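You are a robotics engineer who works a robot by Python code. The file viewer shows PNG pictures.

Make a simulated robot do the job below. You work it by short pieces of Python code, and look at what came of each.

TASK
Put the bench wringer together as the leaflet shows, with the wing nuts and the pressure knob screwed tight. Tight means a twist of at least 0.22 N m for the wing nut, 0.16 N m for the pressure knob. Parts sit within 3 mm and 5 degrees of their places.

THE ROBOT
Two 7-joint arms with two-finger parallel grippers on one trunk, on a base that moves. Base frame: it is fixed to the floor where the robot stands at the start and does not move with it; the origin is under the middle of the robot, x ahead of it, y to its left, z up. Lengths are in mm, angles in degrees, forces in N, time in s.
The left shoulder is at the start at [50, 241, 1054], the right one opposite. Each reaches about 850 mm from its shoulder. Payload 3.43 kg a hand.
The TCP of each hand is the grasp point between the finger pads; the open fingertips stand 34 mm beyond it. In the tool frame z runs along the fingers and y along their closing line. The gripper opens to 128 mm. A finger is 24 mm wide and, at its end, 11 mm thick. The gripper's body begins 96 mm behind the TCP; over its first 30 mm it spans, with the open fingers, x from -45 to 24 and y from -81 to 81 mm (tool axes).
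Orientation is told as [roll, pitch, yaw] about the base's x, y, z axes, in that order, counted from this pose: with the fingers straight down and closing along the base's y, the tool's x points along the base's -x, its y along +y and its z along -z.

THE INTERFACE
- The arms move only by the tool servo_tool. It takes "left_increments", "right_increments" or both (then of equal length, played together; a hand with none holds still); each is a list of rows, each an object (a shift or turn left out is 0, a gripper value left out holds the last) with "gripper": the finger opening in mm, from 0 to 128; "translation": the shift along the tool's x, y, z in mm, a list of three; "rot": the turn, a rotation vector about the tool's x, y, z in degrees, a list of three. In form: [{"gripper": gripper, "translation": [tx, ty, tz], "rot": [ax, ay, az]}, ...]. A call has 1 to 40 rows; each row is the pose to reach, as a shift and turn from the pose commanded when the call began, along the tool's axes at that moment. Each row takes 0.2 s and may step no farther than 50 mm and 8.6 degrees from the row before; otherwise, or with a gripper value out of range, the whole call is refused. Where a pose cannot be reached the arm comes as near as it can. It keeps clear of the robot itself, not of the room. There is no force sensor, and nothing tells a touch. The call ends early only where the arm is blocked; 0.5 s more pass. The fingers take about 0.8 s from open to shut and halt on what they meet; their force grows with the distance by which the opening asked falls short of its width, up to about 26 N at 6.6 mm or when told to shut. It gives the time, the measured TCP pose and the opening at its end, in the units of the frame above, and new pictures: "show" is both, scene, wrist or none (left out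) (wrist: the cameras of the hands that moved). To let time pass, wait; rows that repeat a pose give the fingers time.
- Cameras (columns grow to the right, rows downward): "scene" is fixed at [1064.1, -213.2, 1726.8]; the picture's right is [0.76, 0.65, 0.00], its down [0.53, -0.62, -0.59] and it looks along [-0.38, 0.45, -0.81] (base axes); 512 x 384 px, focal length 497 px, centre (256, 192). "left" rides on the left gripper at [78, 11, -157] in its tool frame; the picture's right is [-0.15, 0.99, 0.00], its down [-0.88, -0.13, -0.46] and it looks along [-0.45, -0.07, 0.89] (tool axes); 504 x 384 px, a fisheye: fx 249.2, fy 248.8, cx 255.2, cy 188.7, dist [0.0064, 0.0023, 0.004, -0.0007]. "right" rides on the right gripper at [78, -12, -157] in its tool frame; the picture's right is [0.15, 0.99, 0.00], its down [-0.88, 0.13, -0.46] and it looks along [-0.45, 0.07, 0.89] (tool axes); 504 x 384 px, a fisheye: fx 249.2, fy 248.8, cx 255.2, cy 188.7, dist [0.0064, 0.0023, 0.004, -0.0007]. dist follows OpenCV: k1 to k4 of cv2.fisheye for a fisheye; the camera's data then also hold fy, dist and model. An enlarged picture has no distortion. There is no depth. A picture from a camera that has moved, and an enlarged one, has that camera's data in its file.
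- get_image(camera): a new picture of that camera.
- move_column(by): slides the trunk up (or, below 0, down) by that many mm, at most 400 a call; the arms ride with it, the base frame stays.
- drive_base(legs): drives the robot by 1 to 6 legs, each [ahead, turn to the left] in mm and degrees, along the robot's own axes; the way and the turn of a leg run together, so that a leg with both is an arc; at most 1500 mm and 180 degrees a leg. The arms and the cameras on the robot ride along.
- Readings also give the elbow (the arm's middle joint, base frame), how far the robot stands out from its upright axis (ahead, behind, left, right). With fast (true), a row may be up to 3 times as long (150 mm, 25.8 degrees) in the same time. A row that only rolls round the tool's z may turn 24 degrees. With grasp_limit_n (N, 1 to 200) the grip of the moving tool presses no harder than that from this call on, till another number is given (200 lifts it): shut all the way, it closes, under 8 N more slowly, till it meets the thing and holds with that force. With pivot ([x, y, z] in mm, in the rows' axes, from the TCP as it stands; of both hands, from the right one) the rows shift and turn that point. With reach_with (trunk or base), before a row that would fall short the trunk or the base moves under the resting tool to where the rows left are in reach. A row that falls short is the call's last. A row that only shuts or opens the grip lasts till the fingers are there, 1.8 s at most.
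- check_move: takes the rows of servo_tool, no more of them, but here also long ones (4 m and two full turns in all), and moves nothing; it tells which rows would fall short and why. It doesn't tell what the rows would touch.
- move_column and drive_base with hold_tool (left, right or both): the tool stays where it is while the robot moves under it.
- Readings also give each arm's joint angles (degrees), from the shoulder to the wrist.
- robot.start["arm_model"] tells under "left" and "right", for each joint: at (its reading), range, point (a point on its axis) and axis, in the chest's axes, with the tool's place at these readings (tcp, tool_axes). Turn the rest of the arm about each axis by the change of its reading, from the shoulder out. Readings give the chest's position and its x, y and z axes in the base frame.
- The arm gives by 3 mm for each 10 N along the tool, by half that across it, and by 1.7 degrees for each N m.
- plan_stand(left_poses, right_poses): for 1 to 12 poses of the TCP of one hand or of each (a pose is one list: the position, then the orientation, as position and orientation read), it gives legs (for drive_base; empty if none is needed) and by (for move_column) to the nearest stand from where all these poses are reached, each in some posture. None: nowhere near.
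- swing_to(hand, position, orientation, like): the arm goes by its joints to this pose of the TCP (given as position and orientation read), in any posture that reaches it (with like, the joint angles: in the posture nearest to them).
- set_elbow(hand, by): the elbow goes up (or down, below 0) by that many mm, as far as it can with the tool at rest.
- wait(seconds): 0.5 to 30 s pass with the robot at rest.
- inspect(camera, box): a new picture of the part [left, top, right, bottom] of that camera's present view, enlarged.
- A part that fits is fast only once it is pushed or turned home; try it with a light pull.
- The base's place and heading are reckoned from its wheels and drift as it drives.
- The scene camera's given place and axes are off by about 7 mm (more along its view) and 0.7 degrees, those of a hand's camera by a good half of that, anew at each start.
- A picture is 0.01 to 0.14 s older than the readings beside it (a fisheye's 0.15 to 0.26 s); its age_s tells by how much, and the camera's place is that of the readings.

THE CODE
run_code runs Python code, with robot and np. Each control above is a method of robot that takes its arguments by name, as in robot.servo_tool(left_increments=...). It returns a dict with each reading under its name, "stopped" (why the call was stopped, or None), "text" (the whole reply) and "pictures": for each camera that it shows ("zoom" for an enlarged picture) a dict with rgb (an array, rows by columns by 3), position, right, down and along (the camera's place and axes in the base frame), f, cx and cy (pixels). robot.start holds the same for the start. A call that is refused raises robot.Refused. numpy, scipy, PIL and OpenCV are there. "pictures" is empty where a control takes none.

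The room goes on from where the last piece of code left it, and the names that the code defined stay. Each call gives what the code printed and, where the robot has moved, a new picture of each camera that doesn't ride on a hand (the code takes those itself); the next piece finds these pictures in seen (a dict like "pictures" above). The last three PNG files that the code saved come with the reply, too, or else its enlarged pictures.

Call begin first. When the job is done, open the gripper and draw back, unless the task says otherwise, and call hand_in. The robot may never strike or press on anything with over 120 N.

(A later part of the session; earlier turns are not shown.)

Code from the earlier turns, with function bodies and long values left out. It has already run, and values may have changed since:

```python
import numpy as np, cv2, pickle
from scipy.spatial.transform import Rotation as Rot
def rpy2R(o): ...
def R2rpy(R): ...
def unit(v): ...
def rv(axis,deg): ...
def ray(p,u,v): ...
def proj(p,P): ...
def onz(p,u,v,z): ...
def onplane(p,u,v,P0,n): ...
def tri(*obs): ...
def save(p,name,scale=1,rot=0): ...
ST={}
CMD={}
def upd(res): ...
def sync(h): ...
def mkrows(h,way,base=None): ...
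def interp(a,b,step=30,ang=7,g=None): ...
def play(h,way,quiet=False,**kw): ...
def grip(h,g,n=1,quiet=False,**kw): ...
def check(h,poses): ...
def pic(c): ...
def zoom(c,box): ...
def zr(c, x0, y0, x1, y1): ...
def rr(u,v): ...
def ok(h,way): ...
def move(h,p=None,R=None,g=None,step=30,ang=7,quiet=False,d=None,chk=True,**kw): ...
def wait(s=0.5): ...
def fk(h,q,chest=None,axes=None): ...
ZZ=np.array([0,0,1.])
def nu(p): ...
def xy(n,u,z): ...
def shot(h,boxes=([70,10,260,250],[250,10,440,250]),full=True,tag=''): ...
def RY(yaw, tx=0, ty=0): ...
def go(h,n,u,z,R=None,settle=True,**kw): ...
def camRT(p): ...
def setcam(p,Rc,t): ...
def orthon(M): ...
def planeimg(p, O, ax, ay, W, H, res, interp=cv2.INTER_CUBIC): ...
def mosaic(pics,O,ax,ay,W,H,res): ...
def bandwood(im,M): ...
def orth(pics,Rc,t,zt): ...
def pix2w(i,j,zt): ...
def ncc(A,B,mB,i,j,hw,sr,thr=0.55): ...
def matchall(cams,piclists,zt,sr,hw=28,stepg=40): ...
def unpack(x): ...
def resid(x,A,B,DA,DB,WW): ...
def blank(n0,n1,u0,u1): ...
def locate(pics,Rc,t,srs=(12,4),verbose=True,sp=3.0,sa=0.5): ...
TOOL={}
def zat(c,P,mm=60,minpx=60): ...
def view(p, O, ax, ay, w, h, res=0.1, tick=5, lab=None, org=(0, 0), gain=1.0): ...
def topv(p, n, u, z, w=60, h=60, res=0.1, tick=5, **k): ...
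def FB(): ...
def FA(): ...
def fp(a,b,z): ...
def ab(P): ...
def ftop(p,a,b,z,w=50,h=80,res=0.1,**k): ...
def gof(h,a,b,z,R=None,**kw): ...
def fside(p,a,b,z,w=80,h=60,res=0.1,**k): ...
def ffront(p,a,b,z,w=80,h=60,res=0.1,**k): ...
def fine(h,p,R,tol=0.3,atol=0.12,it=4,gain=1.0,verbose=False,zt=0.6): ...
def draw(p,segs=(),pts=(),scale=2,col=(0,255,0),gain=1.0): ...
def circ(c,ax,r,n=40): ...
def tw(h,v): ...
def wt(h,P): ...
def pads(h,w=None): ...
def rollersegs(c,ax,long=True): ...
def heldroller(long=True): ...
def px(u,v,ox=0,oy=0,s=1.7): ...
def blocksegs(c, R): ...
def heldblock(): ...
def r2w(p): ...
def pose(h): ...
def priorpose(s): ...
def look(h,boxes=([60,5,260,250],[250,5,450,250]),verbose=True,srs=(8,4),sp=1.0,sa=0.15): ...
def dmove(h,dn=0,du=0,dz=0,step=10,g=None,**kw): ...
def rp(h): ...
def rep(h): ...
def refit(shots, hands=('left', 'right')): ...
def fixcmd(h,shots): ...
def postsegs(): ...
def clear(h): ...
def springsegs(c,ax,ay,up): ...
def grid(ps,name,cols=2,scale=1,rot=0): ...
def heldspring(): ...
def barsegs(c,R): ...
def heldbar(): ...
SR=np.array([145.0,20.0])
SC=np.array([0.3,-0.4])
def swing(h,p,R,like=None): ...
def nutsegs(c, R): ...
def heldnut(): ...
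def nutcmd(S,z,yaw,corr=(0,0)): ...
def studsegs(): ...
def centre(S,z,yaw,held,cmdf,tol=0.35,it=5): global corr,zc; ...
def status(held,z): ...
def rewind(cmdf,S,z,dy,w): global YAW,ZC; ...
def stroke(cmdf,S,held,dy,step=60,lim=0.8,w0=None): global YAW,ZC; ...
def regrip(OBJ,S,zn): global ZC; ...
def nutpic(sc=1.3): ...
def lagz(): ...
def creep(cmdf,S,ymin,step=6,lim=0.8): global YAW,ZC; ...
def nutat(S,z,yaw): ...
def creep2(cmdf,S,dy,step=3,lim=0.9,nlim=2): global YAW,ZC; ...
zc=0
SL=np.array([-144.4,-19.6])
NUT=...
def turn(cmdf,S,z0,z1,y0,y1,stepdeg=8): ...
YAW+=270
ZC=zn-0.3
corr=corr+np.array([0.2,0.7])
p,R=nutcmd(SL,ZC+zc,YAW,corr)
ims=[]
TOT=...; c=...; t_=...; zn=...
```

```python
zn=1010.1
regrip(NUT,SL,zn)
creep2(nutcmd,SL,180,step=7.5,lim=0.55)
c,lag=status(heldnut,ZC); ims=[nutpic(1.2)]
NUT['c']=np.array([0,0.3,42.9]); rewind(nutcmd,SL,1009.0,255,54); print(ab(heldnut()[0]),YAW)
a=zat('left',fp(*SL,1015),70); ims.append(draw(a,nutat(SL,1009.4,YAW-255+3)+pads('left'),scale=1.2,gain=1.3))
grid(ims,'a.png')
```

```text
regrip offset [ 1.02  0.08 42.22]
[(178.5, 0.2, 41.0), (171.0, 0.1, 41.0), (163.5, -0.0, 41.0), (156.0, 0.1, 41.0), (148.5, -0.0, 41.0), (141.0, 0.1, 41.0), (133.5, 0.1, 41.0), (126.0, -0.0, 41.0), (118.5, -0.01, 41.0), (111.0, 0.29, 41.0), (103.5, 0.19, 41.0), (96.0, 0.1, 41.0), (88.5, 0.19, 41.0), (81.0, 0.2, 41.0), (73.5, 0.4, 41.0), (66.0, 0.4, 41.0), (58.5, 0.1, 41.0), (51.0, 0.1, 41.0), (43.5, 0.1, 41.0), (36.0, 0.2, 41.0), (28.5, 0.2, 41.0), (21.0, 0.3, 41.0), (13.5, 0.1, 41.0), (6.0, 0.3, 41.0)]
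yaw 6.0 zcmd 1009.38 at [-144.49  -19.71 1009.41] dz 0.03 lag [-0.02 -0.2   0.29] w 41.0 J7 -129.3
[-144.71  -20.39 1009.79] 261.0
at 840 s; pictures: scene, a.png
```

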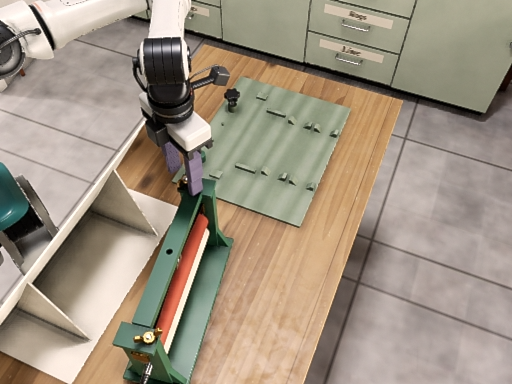

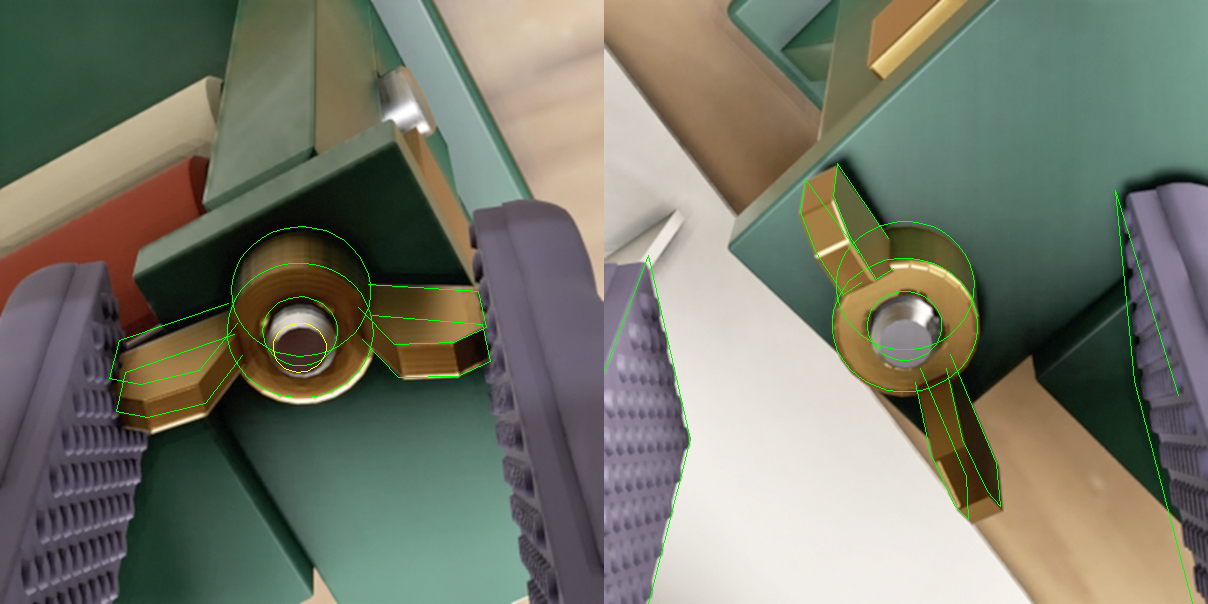

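```python
corr=corr+np.array([0.1,0.4]); ZC=1009.2
grip('left',0); wait(0.5)
PITCH=0.6
creep2(nutcmd,SL,180,step=4,lim=0.95)
c,lag=status(heldnut,ZC)
a=zat('left',fp(*SL,1015),70); save(draw(a,nutat(SL,1009.2,YAW-65),scale=1.4,gain=1.3),'a.png')
```

```text
l t 840.5 nu [ 626.   -60.9 1052.2] rpy [  0.   -0.2 -98.8] w 15.0 err [-1.   0.8  0.4] [-0.2  0.1  0.2] J [ 30  91 -17 123 -82 101 126] elb [ 466.  186. 1227.] cz 1220.5
[(257.0, 0.4, 14.9), (253.0, 0.5, 14.9), (249.0, 0.3, 14.9), (245.0, 0.2, 14.9), (241.0, 0.4, 14.9), (237.0, 0.3, 14.9), (233.0, 0.2, 14.9), (229.0, 0.4, 14.9), (225.0, 0.4, 14.9), (221.0, 0.3, 14.9), (217.0, 0.2, 14.9), (213.0, 0.6, 14.9), (209.0, 0.5, 14.9), (205.0, 0.4, 14.9), (201.0, 0.39, 14.9), (197.0, 0.2, 15.0), (193.0, 0.2, 15.0), (189.0, 0.3, 15.0), (185.0, 0.5, 15.0), (181.0, 0.4, 15.0), (177.0, 0.7, 15.0), (173.0, 0.4, 15.0), (169.0, 0.6, 15.0), (165.0, 0.5, 15.0), (161.0, 0.7, 15.1), (157.0, 0.8, 15.1), (153.0, 0.9, 15.1), (149.0, 0.59, 15.1), (145.0, 0.8, 15.2), (141.0, 0.6, 15.2), (137.0, 0.69, 15.2), (133.0, 0.79, 15.2), (129.0, 0.79, 15.2), (125.0, 0.89, 15.4), (121.0, 1.19, 15.4), (117.0, 0.89, 15.6), (113.0, 1.1, 15.5), (109.0, 1.1, 15.6)]
yaw 109.0 zcmd 1008.95 at [-144.75  -19.75 1009.76] dz 0.81 lag [-0.45  0.09  1.07] w 15.6 J7 -26.1
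at 880 s; pictures: scene, a.png
```

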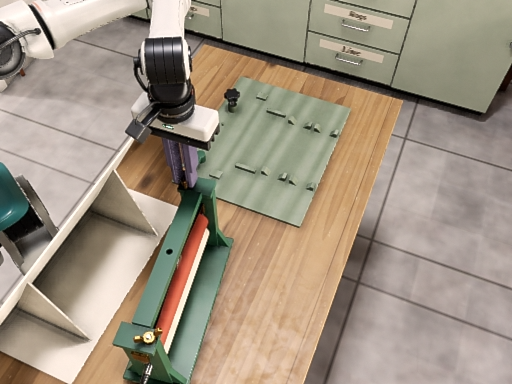

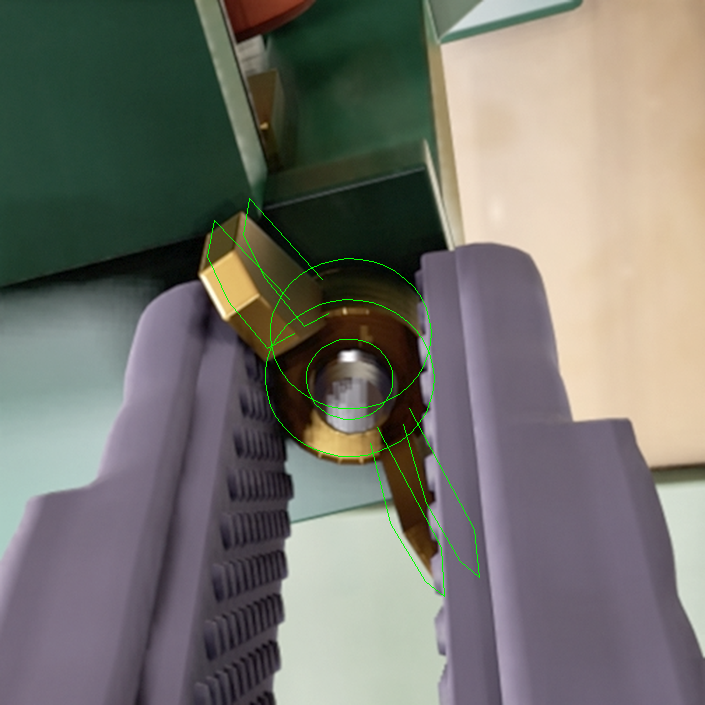

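```python
YAW+=1.0; play('left',[nutcmd(SL,ZC+zc,YAW,corr)],quiet=True); wait(0.5)
grip('left',54); wait(0.5)
dmove('left',dz=55,step=15)
s=look('left'); a=zat('left',fp(*SL,1015),70); b=zat('scene',fp(*SL,1015),70)
sg=nutat(SL,1009.2,43)+studsegs()
grid([draw(a,sg,scale=1.2,gain=1.3),draw(b,sg,scale=1.4)],'a.png')
go('left',680,100,1090,RY(107.1))
Rk_=RY(107.1); ck=xy(535.2,325.1,866.3)
go('left',560,300,990,Rk_,g=52)
go('left',535.2,325.1,915,Rk_)
s=look('left'); e=nu(TOOL['left'][0]-CMD['left'][0])
def knobsegs(c,R,L=57.6):  # c: top centre; R columns: lobe dir, flat normal, up
    P=lambda x,y,z:c+R@np.array([x,y,z])
    t=np.radians(np.arange(0,361,30)); r=np.where(np.arange(13)%2==0,20.7,15.7)
    return [np.array([P(ri*np.cos(ti),ri*np.sin(ti),0) for ri,ti in zip(r,t)]),circ(P(0,0,-L),R[:,2],4),circ(P(0,0,-L+1),R[:,2],5),circ(P(0,0,-30),R[:,2],5)]
sg=knobsegs(ck,rv(ZZ,107.1))
save(draw(zat('left',ck,90),pads('left')+sg,scale=1.4,gain=1.4),'b.png')
```

```text
l t 883.0 nu [ 626.3  -62.4 1053.2] rpy [  0.1   0.3 110.1] w 54.4 err [-1.7 -0.5  1.5] [-0.3  0.1  0.1] J [ 30  91 -16 122 -82 101 -26] elb [ 463.  187. 1226.] cz 1219.0
l t 885.3 nu [ 624.7  -61.4 1107.9] rpy [  0.1   0.3 110.1] w 54.4 err [-3.2  0.5  1.2] [-0.3  0.1  0.1] J [ 51  84 -24 119 -79 115 -23] elb [ 488.  172. 1211.] cz 1223.6
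  located n=269 res=0.28 shift [-0.03  0.15  0.36] [-0.04  0.02 -0.05] sd 0.14 0.014
  TOOL left [ 625.33  -61.49 1108.01] [  0.15   0.32 110.06] minus cmd [-2.66  0.44  1.27] [-0.32  0.13  0.06]
l t 887.5 nu [ 676.8  100.9 1090.1] rpy [  0.1   0.5 107.5] w 54.4 err [-3.2  0.9  0.1] [-0.5  0.1  0.4] J [ 54 106 -45  99 -79  99 -64] elb [ 402.  209. 1275.] cz 1221.8
l t 890.2 nu [554.7 299.5 989.9] rpy [  0.1   0.4 107.4] w 52.3 err [-5.3 -0.5 -0.1] [-0.4  0.1  0.3] J [  63  130  -85   91  -72   74 -102] elb [ 274.  219. 1303.] cz 1218.6
l t 891.7 nu [530.7 323.7 914.2] rpy [  0.1   0.4 107.4] w 52.3 err [-4.5 -1.4 -0.8] [-0.4  0.1  0.3] J [  70  128 -101   88  -74   64 -107] elb [ 278.  227. 1280.] cz 1221.3
  located n=118 res=0.25 shift [ 0.49 -0.65  0.05] [-0.07  0.03 -0.01] sd 0.13 0.022
  TOOL left [531.27 322.55 915.19] [  0.11   0.49 107.39] minus cmd [-3.93 -2.55  0.19] [-0.49  0.11  0.29]
at 892 s; pictures: scene, a.png, b.png
```

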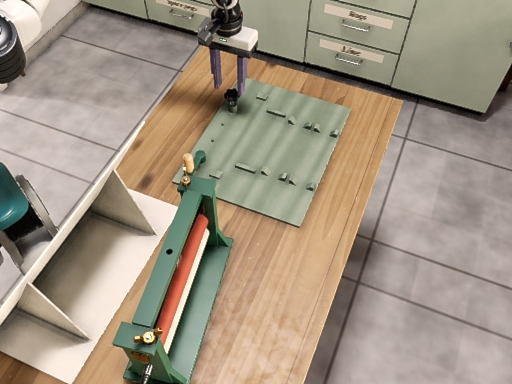

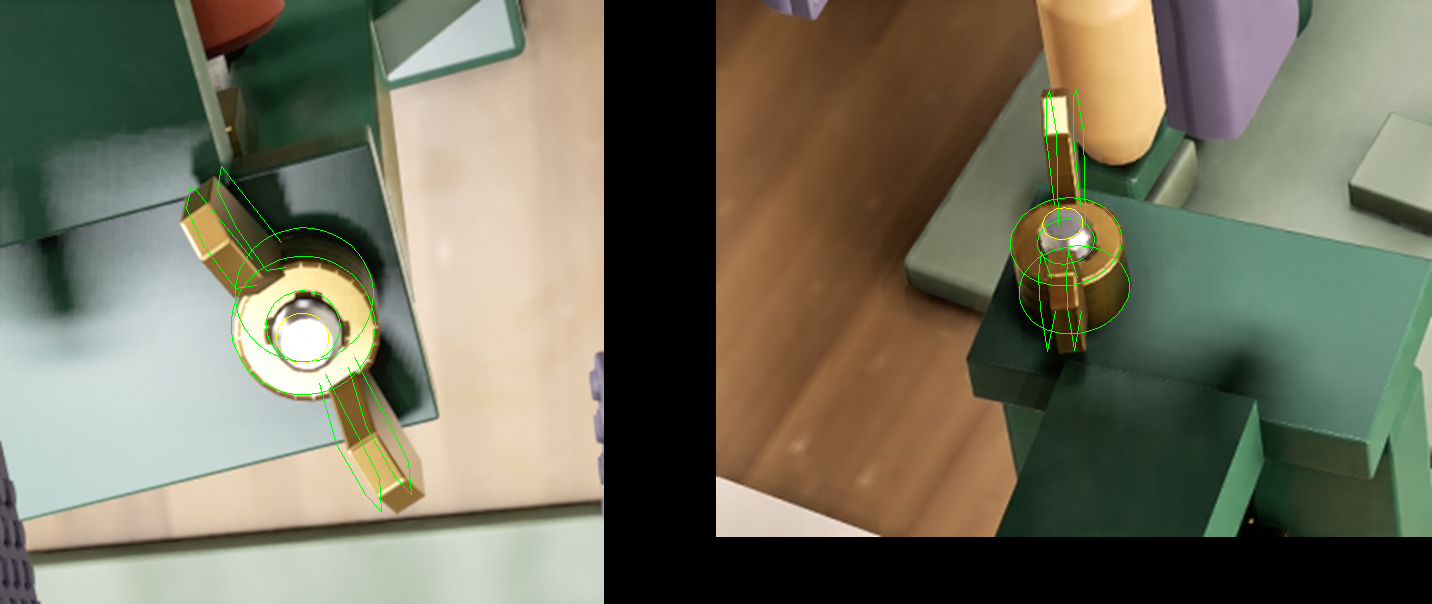

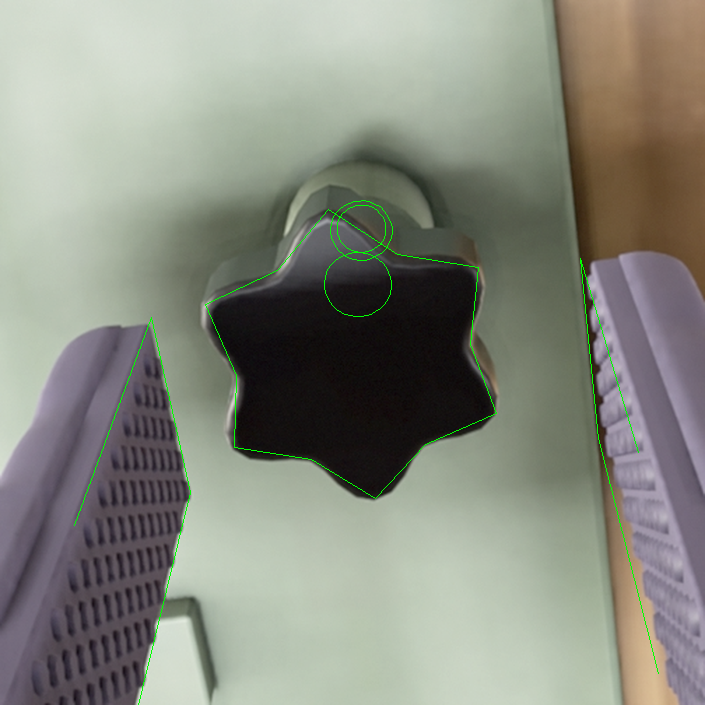

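```python
CMD['left']=(CMD['left'][0]+xy(*e),Rot.from_rotvec(xy(-0.28,0.06,0.15),degrees=True).as_matrix()@CMD['left'][1])
go('left',535.2,325.1,910,Rk_)
go('left',535.2,325.1,881,Rk_,step=10)
s=look('left'); print(wt('left',ck))
save(draw(zat('left',ck,80),pads('left')+sg,scale=1.4,gain=1.4),'b.png')
```

```text
l t 892.7 nu [534.7 326.  909.4] rpy [ -0.2  -0.2 107.4] w 52.3 err [-0.5  0.9 -0.6] [ 0.2 -0.2  0.3] J [  70  128 -102   87  -75   63 -107] elb [ 282.  228. 1274.] cz 1221.3
l t 894.1 nu [535.1 326.5 881.3] rpy [ -0.1  -0.2 106.9] w 52.3 err [-0.1  1.4  0.3] [ 0.2 -0.1 -0.2] J [  72  125 -107   85  -75   60 -108] elb [ 292.  227. 1264.] cz 1218.3
  located n=103 res=0.22 shift [ 0.83 -0.74  1.13] [-0.01 -0.03  0.02] sd 0.15 0.027
  TOOL left [536.66 325.83 882.24] [ -0.09  -0.18 106.9 ] minus cmd [1.46 0.73 1.24] [ 0.18 -0.09 -0.2 ]
[ 0.79  1.48 15.93]
at 894 s; pictures: scene, b.png
```

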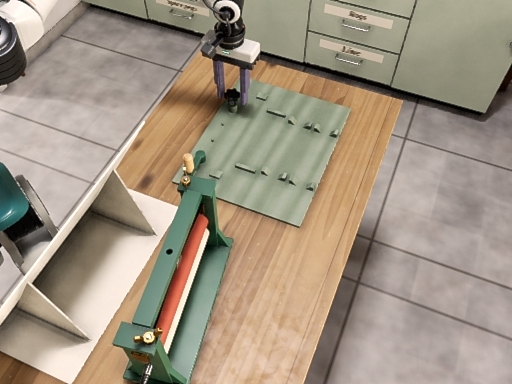

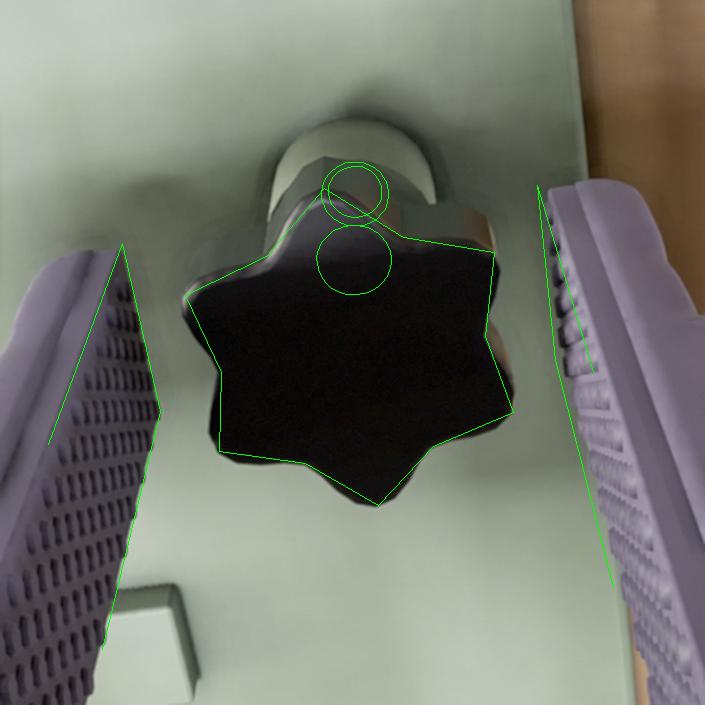

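```python
dmove('left',-1.2,0,0)
s=look('left'); KN=dict(top=wt('left',ck)); print(KN)
grip('left',0); wait(0.5)
dmove('left',dz=40,step=6)
go('left',620,200,1060,RY(30))
s=look('left')
KN['top']=np.array([KN['top'][0]-0.5,0.3,KN['top'][2]]); KN['R']=np.diag([1.,-1,-1]); KL=57.6
def heldknob():
    c=tw('left',KN['top']); R=TOOL['left'][1]@KN['R']; return c-R[:,2]*KL,R,knobsegs(c,R,KL)
c,R,sg=heldknob()
KA=zat('left',c+[0,0,35],80); KS=zat('scene',c+[0,0,25],90)
grid([draw(KA,sg,scale=1.4,gain=1.5),draw(KS,sg,scale=2,gain=1.3)],'a.png')
```

```text
l t 895.1 nu [534.8 325.5 880.4] rpy [ -0.1  -0.2 106.9] w 52.3 err [ 0.8  0.4 -0.6] [ 0.2 -0.1 -0.2] J [  72  125 -107   85  -75   60 -108] elb [ 292.  227. 1265.] cz 1218.3
  located n=102 res=0.23 shift [0.22 0.04 1.44] [-0.05  0.04 -0.02] sd 0.16 0.03
  TOOL left [534.93 325.99 882.16] [ -0.09  -0.19 106.91] minus cmd [0.93 0.89 1.16] [ 0.19 -0.09 -0.19]
{'top': array([ 0.94, -0.25, 15.86])}
l t 896.4 nu [534.7 325.4 880.4] rpy [ -0.1  -0.2 106.9] w 36.6 err [ 0.7  0.3 -0.6] [ 0.2 -0.1 -0.2] J [  72  125 -107   85  -75   60 -108] elb [ 292.  227. 1265.] cz 1218.3
l t 899.3 nu [534.7 328.1 921.5] rpy [ -0.1  -0.1 106.9] w 36.6 err [0.7 3.  0.5] [ 0.1 -0.1 -0.2] J [  69  128 -100   87  -74   65 -108] elb [ 280.  224. 1280.] cz 1218.3
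l t 902.6 nu [ 618.5  200.4 1059.9] rpy [ 0.3 -0.2 30.3] w 36.6 err [-1.5  0.4 -0.1] [ 0.3 -0.1  0.3] J [  66  121  -66   99  -78   91 -158] elb [ 317.  226. 1285.] cz 1220.5
  located n=401 res=0.24 shift [ 0.11 -0.34  0.4 ] [ 0.03 -0.06 -0.09] sd 0.05 0.006
  TOOL left [ 619.5   200.31 1060.55] [ 0.33 -0.28 30.12] minus cmd [-0.5   0.31  0.55] [ 0.38 -0.19  0.12]
grid shrunk 0.9716796875
at 903 s; pictures: scene, a.png
```

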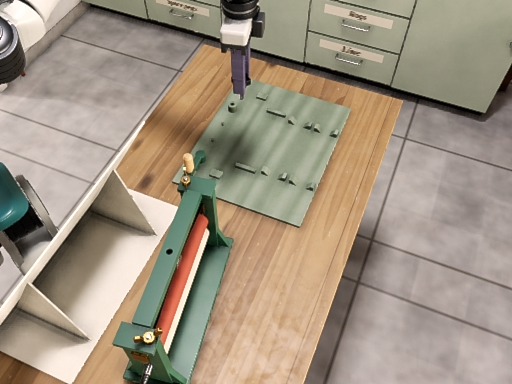

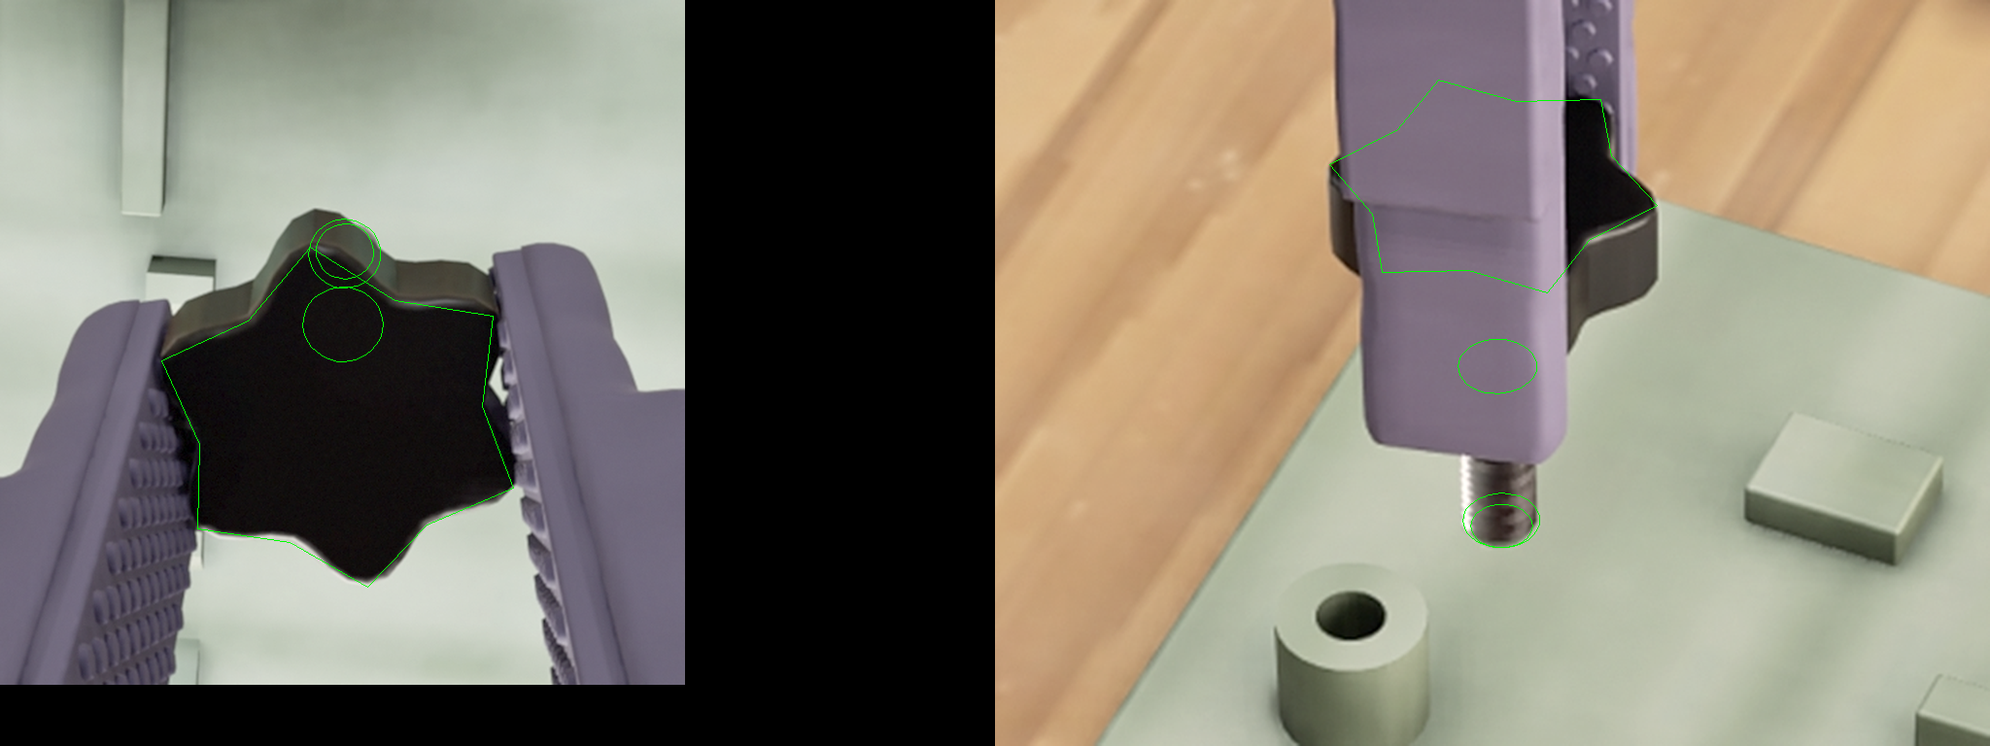

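```python
KN['top'][0]=0.7; KN['c']=KN['top']+[0,0,KL]
def knobcmd(S,z,yaw,corr=(0,0)):
    R=RY(yaw); return fp(S[0]+corr[0],S[1]+corr[1],z)-R@KN['c'],R
go('left',700,150,1130,RY(110))
go('left',760,-60,1135,RY(190))
YAW=276.0; R=RY(YAW); go('left',*nu(fp(*SC,1135)-R@np.array([78,11,0])),R)
s=look('left'); a=zat('left',fp(*SC,1016),50); b=zat('scene',fp(*SC,1016),50)
grid([ftop(a,0,0,1016,24,24,0.04,tick=2,gain=1.4),ftop(b,0,0,1016,24,24,0.04,tick=2)],'a.png',2)
```

```text
l t 905.9 nu [ 698.7  152.  1129.8] rpy [ -0.4  -0.3 110.1] w 36.6 err [-1.3  2.  -0.2] [ 0.3 -0.4  0.1] J [ 39 108 -29  85 -78 102 -73] elb [ 412.  205. 1296.] cz 1220.7
l t 909.3 nu [ 760.9  -59.  1133.5] rpy [  -0.1    0.  -170.1] w 36.6 err [ 0.9  1.  -1.5] [ 0.1 -0.  -0.1] J [-22 129  14  84 -53  82  26] elb [ 500.   84. 1396.] cz 1220.4
l t 912.9 nu [ 642.5 -274.1 1134.2] rpy [  0.3   0.1 -83.9] w 36.6 err [-0.6  2.6 -0.8] [ 0.  -0.3  0.1] J [-37 142  46 102 -52  79 151] elb [ 535.    2. 1414.] cz 1219.9
  located n=306 res=0.23 shift [ 1.64 -0.16 -0.47] [-0.16  0.41 -0.45] sd 0.08 0.008
  TOOL left [ 642.04 -274.89 1133.69] [ -0.19  -0.11 -84.29] minus cmd [-0.98  1.81 -1.31] [-0.07  0.21 -0.29]
at 913 s; pictures: scene, a.png
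```

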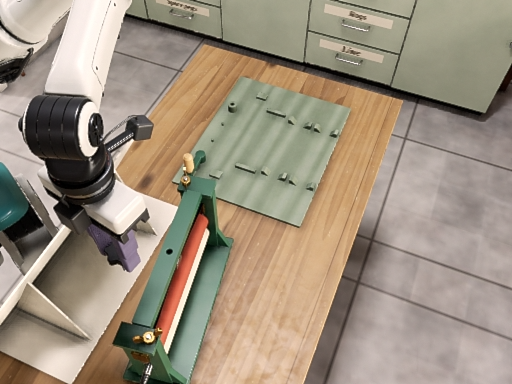

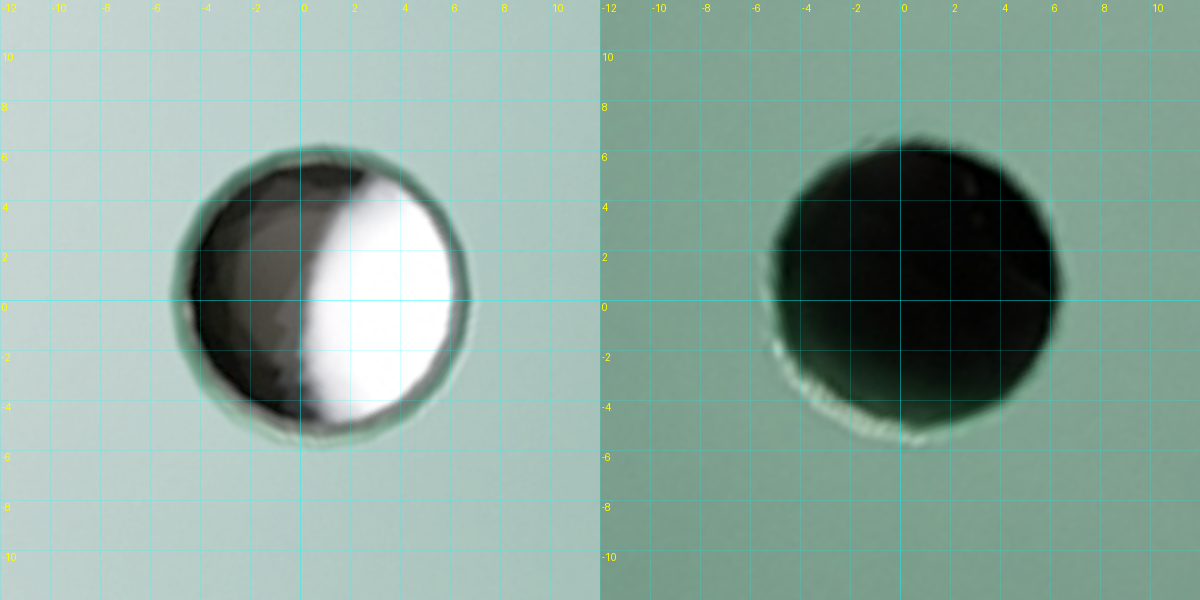

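```python
SC=np.array([0.65,0.25]); corr=np.zeros(2); zc=0
p,R=knobcmd(SC,1055,YAW); go('left',*nu(p),R)
p,R=knobcmd(SC,1023,YAW); go('left',*nu(p),R,step=6)
s=centre(SC,1019,YAW,heldknob,knobcmd); print(corr,zc)
c,R,sg=heldknob(); sg+=[(circ(fp(*SC,1016),ZZ,5.8),(255,255,0))]
grid([draw(zat('left',c+[0,0,35],80),sg,scale=1.2,gain=1.5),draw(zat('scene',c+[0,0,10],70),sg,scale=1.8,gain=1.3)],'a.png')
```

```text
l t 914.5 nu [ 668.5 -203.2 1125.4] rpy [ -0.1  -0.  -83.9] w 36.6 err [-0.4 -0.1 -3.1] [0.  0.1 0.1] J [-33 131  41 103 -58  83 144] elb [ 526.   56. 1391.] cz 1220.3
l t 916.5 nu [ 667.5 -202.2 1094.9] rpy [ -0.1  -0.  -83.9] w 36.6 err [-1.5  0.9 -1.6] [0.  0.1 0.1] J [-36 130  40 106 -60  79 145] elb [ 531.   59. 1377.] cz 1219.5
centre 0 [  -1.29    0.44 1018.12] err [-1.94  0.19] tilt [ 0.05 -0.02]
centre 1 [  -0.29    0.65 1017.87] err [-0.94  0.4 ] tilt [0.05 0.  ]
centre 2 [   0.97    0.01 1019.83] err [ 0.32 -0.24] tilt [ 0.06 -0.02]
centre 3 [   0.95   -0.04 1018.53] err [ 0.3  -0.29] tilt [0.05 0.01]
centre 4 [   0.69    0.99 1019.47] err [0.04 0.74] tilt [ 0.06 -0.02]
[ 1.56 -0.56] 0.5875955616633632
at 922 s; pictures: scene, a.png
```

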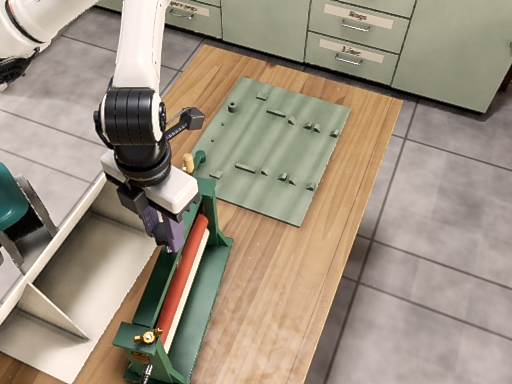

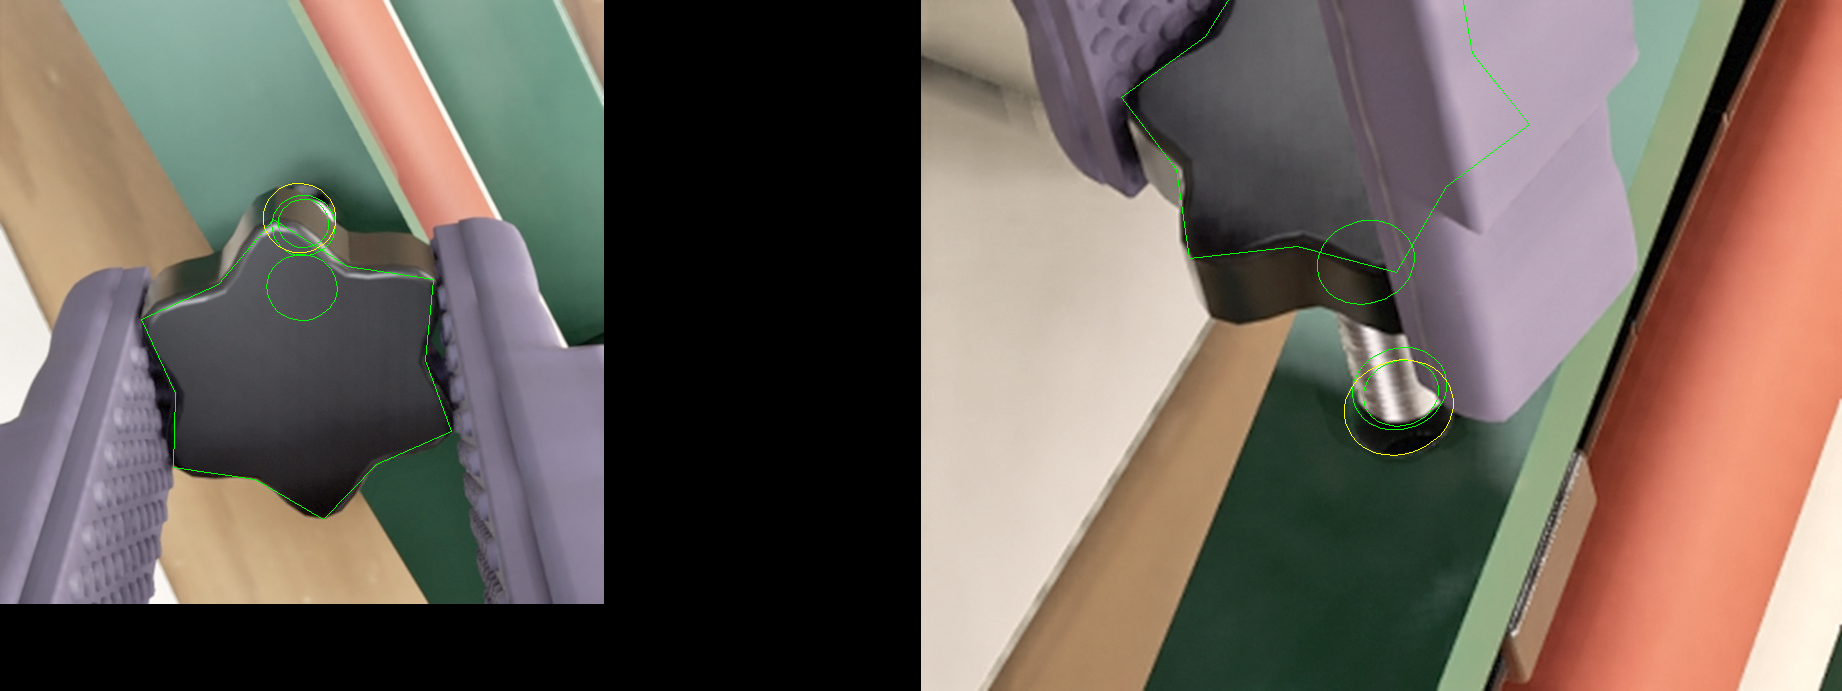

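```python
corr=corr+np.array([0.1,0.2])
for z in (1016,1014,1012,1010,1008,1006,1004,1002,1000,998.5,997,995.5,994,992.5):
    p,R=knobcmd(SC,z+zc,YAW,corr); go('left',*nu(p),R,step=3,quiet=True,chk=False)
    s=look('left',verbose=False); c=ab(heldknob()[0]); print(z,c,'lag',round(c[2]-z,2),ST['left_gripper_width'])
    if c[2]-z>1.7: break
ZC=z
c,R,sg=heldknob(); sg+=[(circ(fp(*SC,1016),ZZ,5.8),(255,255,0))]
grid([draw(zat('left',c+[0,0,45],80),sg,scale=1.2,gain=1.5),draw(zat('scene',c+[0,0,25],90),sg,scale=1.8,gain=1.3)],'a.png')
```

```text
1016 [   0.12    0.11 1015.52] lag -0.48 36.6
1014 [   0.35    0.21 1013.9 ] lag -0.1 36.6
1012 [   0.71   -0.18 1011.18] lag -0.82 36.6
1010 [   0.68   -0.16 1008.99] lag -1.01 36.6
1008 [   0.61   -0.15 1006.82] lag -1.18 36.6
1006 [   0.69   -0.07 1005.13] lag -0.87 36.6
1004 [   0.78   -0.   1003.42] lag -0.58 36.6
1002 [   0.95    0.11 1001.69] lag -0.31 36.6
1000 [  0.48   0.4  999.92] lag -0.08 36.6
998.5 [  0.74   0.16 998.3 ] lag -0.2 36.6
997 [  0.75   0.16 998.27] lag 1.27 36.6
995.5 [  0.76   0.17 998.27] lag 2.77 36.6
at 934 s; pictures: scene, a.png
```

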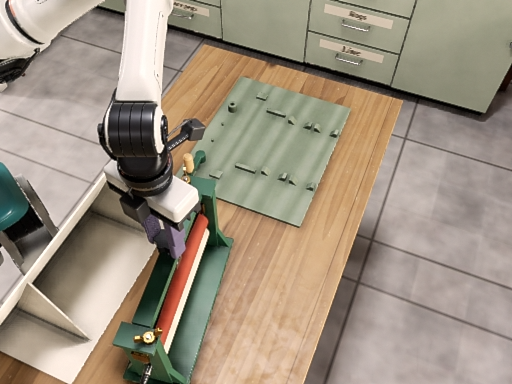

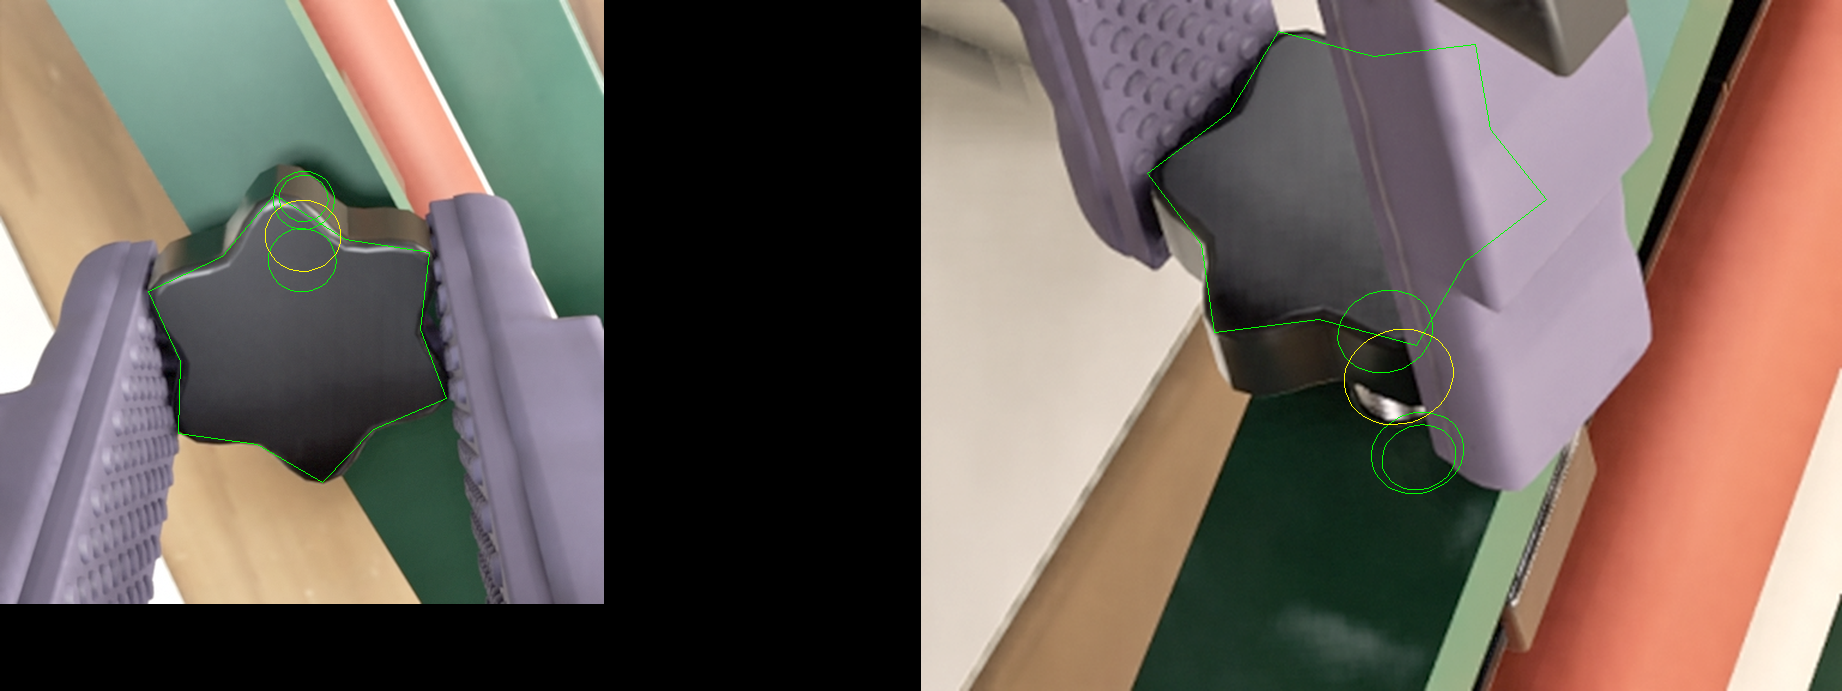

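```python
PITCH=1.5; ZC=996.8
def heldknob():
    c=tw('left',KN['c']); R=TOOL['left'][1]@KN['R']; return c,R,knobsegs(c+R[:,2]*KL,R,KL)
def knobpic(sc=1.0):
    c,R,sg=heldknob(); return draw(zat('left',c+[0,0,50],80),sg[:1],scale=sc,gain=1.5)
ims=[]; TOT=0
for k in range(4):
    if k>0: regrip(KN,SC,zn)
    c,lag,t_=stroke(knobcmd,SC,heldknob,300,100,lim=0.65); TOT+=300
    zn=c[2]; ims.append(knobpic())
    if t_: print('RESIST'); break
    KN['c']=np.array([0,0.3,73.5]); rewind(knobcmd,SC,zn,300,54)
ims.append(knobpic()); grid(ims,'a.png',3)
```

```text
yaw 176.0 zcmd 996.38 at [  0.31  -0.32 997.89] dz 1.5 lag [-0.07  0.04 -0.04] w 36.6 J7 48.8
yaw 76.0 zcmd 995.97 at [ -0.     0.59 997.49] dz 1.52 lag [ 0.05  0.06 -0.13] w 36.6 J7 -50.7
yaw -24.0 zcmd 995.55 at [  0.62   0.44 997.  ] dz 1.45 lag [ 0.01 -0.14 -0.16] w 36.6 J7 -150.4
 regrip offset [-0.2   0.24 73.06]
yaw 176.0 zcmd 997.02 at [  0.41  -0.12 996.48] dz -0.54 lag [-0.11 -0.07 -0.14] w 36.4 J7 46.8
yaw 76.0 zcmd 996.6 at [  0.18   0.4  996.08] dz -0.53 lag [-0.06  0.14 -0.02] w 36.4 J7 -50.8
yaw -24.0 zcmd 996.19 at [  0.41   0.24 995.61] dz -0.58 lag [ 0.11  0.   -0.04] w 36.4 J7 -150.5
 regrip offset [-0.03  0.82 72.59]
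yaw 176.0 zcmd 996.11 at [  0.36  -0.17 995.29] dz -0.82 lag [-0.05 -0.02 -0.03] w 36.3 J7 46.7
yaw 76.0 zcmd 995.69 at [  0.09   0.47 994.9 ] dz -0.79 lag [ 0.02  0.14 -0.06] w 36.3 J7 -50.9
yaw -24.0 zcmd 995.27 at [  0.49   0.3  994.42] dz -0.86 lag [ 0.05 -0.03  0.02] w 36.3 J7 -149.9
 regrip offset [-0.01  0.29 73.46]
yaw 176.0 zcmd 994.05 at [  0.36  -0.16 994.06] dz 0.01 lag [-0.03 -0.02 -0.08] w 36.6 J7 46.7
yaw 76.0 zcmd 993.63 at [  0.11   0.5  993.67] dz 0.04 lag [ 0.02  0.09 -0.06] w 36.6 J7 -50.9
yaw -24.0 zcmd 993.21 at [  0.5    0.31 993.18] dz -0.03 lag [ 0.02 -0.07  0.09] w 36.6 J7 -149.7
at 1030 s; pictures: scene, a.png
```

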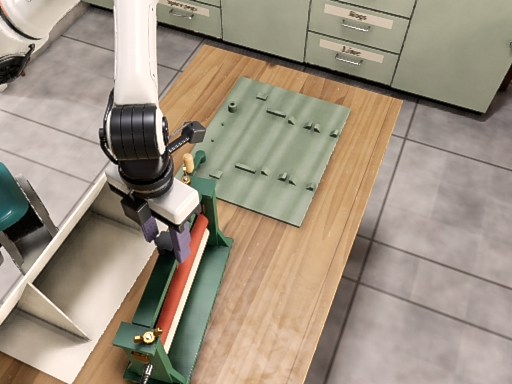

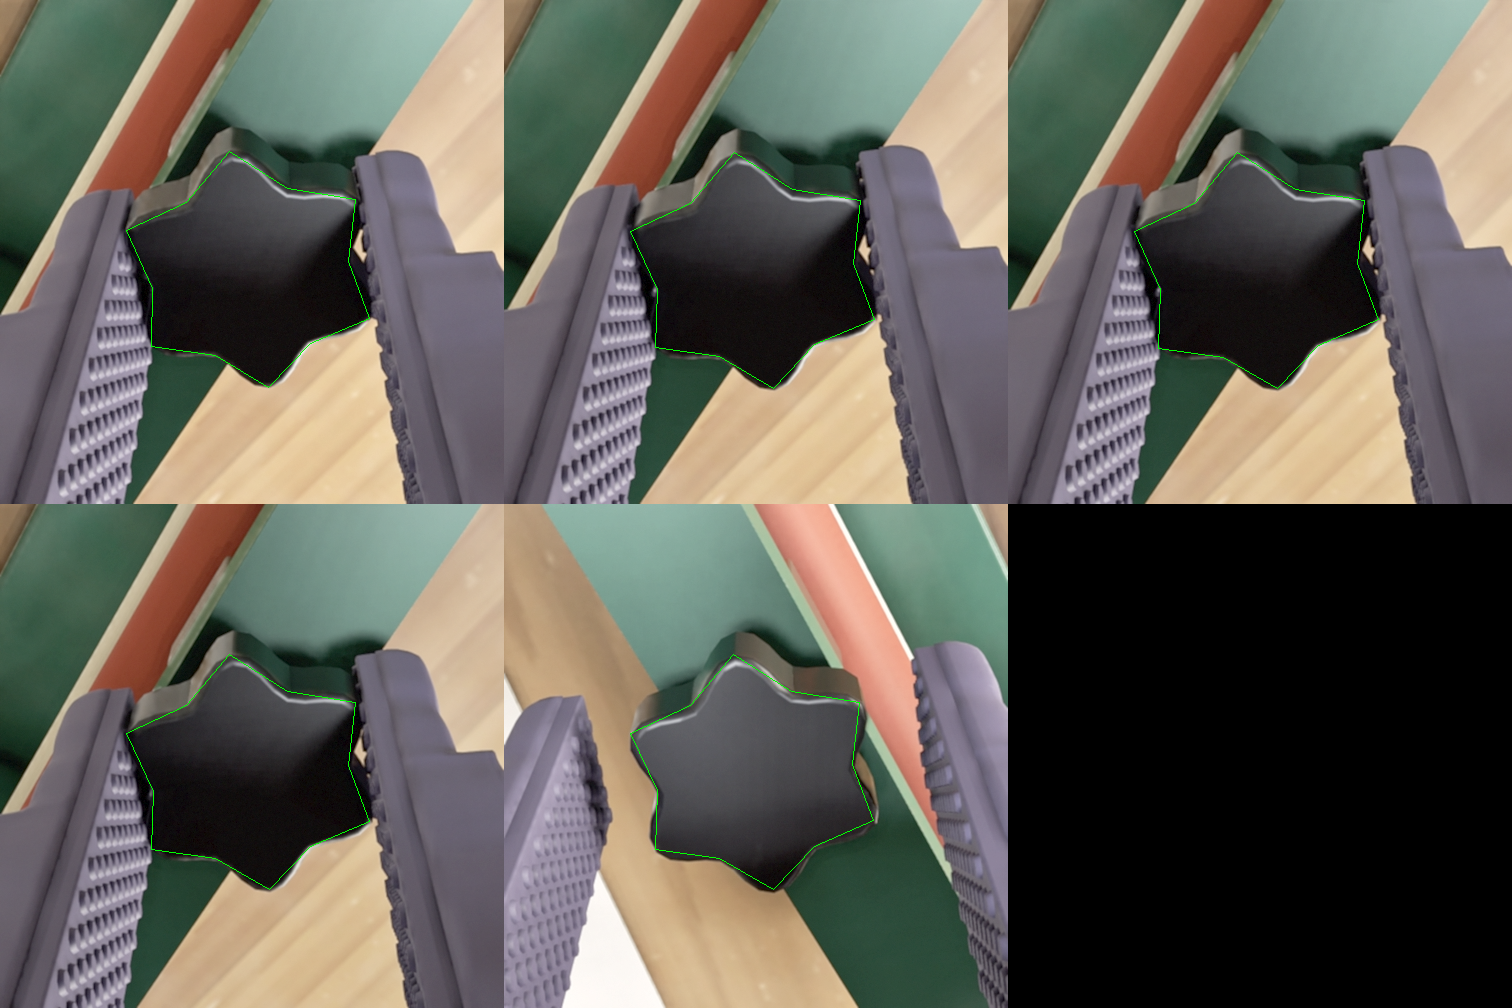

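```python
regrip(KN,SC,zn)
turn(knobcmd,SC,ZC,ZC-PITCH*120/360,YAW,YAW-120); YAW-=120; ZC-=PITCH*120/360
c,lag=status(heldknob,ZC)
creep2(knobcmd,SC,180,step=6,lim=0.6)
c,lag=status(heldknob,ZC); zn=c[2]
save(knobpic(1.3),'a.png')
```

```text
regrip offset [ 0.07  0.21 72.97]
yaw 156.0 zcmd 993.21 at [  0.34  -0.27 992.69] dz -0.52 lag [-0.08  0.09  0.06] w 36.3 J7 27.2
[(150.0, 0.1, 36.3), (144.0, 0.1, 36.3), (138.0, -0.0, 36.3), (132.0, -0.0, 36.3), (126.0, -0.1, 36.3), (120.0, 0.1, 36.3), (114.0, 0.1, 36.3), (108.0, -0.1, 36.3), (102.0, 0.6, 36.3), (96.0, 0.1, 36.3), (90.0, -0.0, 36.3), (84.0, -0.0, 36.3), (78.0, -0.0, 36.3), (72.0, -0.1, 36.3), (66.0, 0.2, 36.3), (60.0, 0.3, 36.3), (54.0, 0.3, 36.3), (48.0, 0.2, 36.3), (42.0, 0.7, 36.3), (36.0, 0.5, 36.3), (30.0, 1.7, 37.4)]
yaw 30.0 zcmd 992.69 at [ -0.09   1.6  992.36] dz -0.33 lag [0.25 0.08 1.72] w 37.4 J7 -95.1
at 1057 s; pictures: scene, a.png
```

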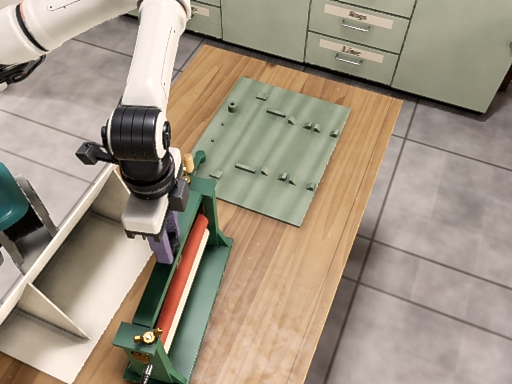

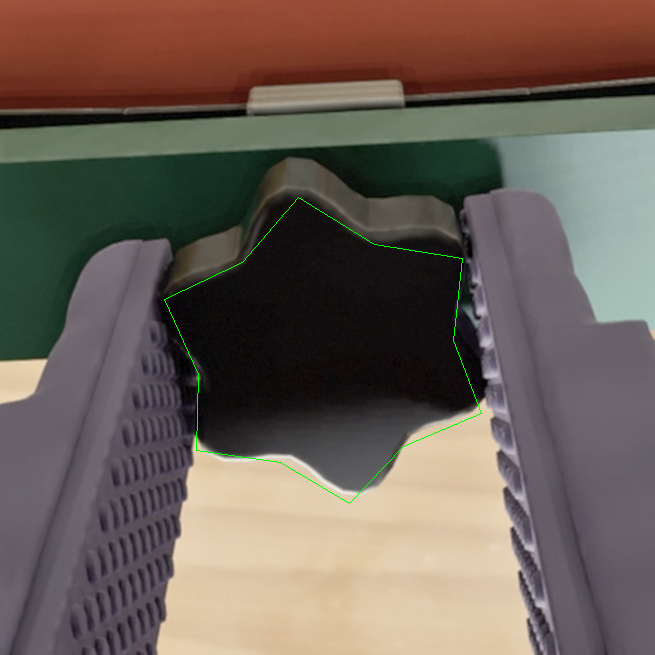

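```python
YAW+=3.0; play('left',[knobcmd(SC,ZC+zc,YAW,corr)],quiet=True); wait(0.5); print(lagz())
grip('left',60); wait(0.5)
dmove('left',dz=55,step=15)
gof('left',100,11,1125,RY(116.4),g=110); s=look('left'); E={}
E['R']=zat('left',fp(170,0,885),70); E['Rn']=zat('left',fp(*SR,1020),50)
gof('left',200,60,1125,RY(116.4)); s=look('left'); E['R2']=zat('left',fp(170,0,885),70); E['Rb']=zat('left',fp(160,0,950),110)
E['s']=zat('scene',fp(170,0,885),70)
grid([ftop(E['R'],168,0,885,44,30,0.07,tick=2,gain=1.3),ftop(E['R2'],168,0,885,44,30,0.07,tick=2,gain=1.3),ftop(E['s'],168,0,885,44,30,0.07,tick=2),ftop(E['Rn'],*SR,1025.7,44,30,0.07,tick=2),E['Rb']],'a.png',3)
```

```text
-0.3045895623056717
l t 1060.0 nu [ 670.9 -201.8 1065.2] rpy [ 0.2  0.  33. ] w 59.8 err [ 1.5  2.6 -1. ] [ 0.2  0.1 -0. ] J [-48 124  52 107 -69  83 -94] elb [ 550.   72. 1332.] cz 1217.5
l t 1062.3 nu [ 668.8 -201.9 1119.7] rpy [ 0.2  0.  33. ] w 59.8 err [-0.6  2.5 -1.5] [ 0.2  0.1 -0. ] J [-42 126  54 104 -64  89 -96] elb [ 543.   69. 1352.] cz 1217.5
l t 1065.7 nu [ 696.8 -296.3 1124.5] rpy [ -0.1  -0.1 116.6] w 109.7 err [ 0.5  2.4 -0.5] [ 0.1 -0.1  0.2] J [-47 146  50  87 -55  82 -14] elb [ 560.  -30. 1392.] cz 1219.8
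  located n=427 res=0.25 shift [-0.11  0.39 -0.07] [ 0.09 -0.01  0.02] sd 0.07 0.007
  TOOL left [ 696.28 -295.89 1124.35] [ -0.14  -0.16 116.59] minus cmd [ 0.05  2.84 -0.65] [ 0.18 -0.12  0.19]
CHECK: left hand would fall short: row 2, 3, 4 (row 2: joint 1, 2 at its end (1 is at the shoulder); short by 11.0 mm and 0.0 degrees; another posture of the arm reaches the last pose; with reach_with the robot looks for a place from which the rows are in reach)
Traceback (most recent call last):
  File "code98", line 7, in <module>
    gof('left',200,60,1125,RY(116.4)); s=look('left'); E['R2']=zat('left',fp(170,0,885),70); E['Rb']=zat('left',fp(160,0,950),110)
    ~~~^^^^^^^^^^^^^^^^^^^^^^^^^^^^^^
  File "code23", line 8, in gof
    def gof(h,a,b,z,R=None,**kw): return go(h,*nu(fp(a,b,z)),R,**kw)
                                         ~~^^^^^^^^^^^^^^^^^^^^^^^^^
RuntimeError: not in reach, not moved
at 1066 s; pictures: scene, 2327_zoom.png, 2328_zoom.png, 2329_zoom.png
```

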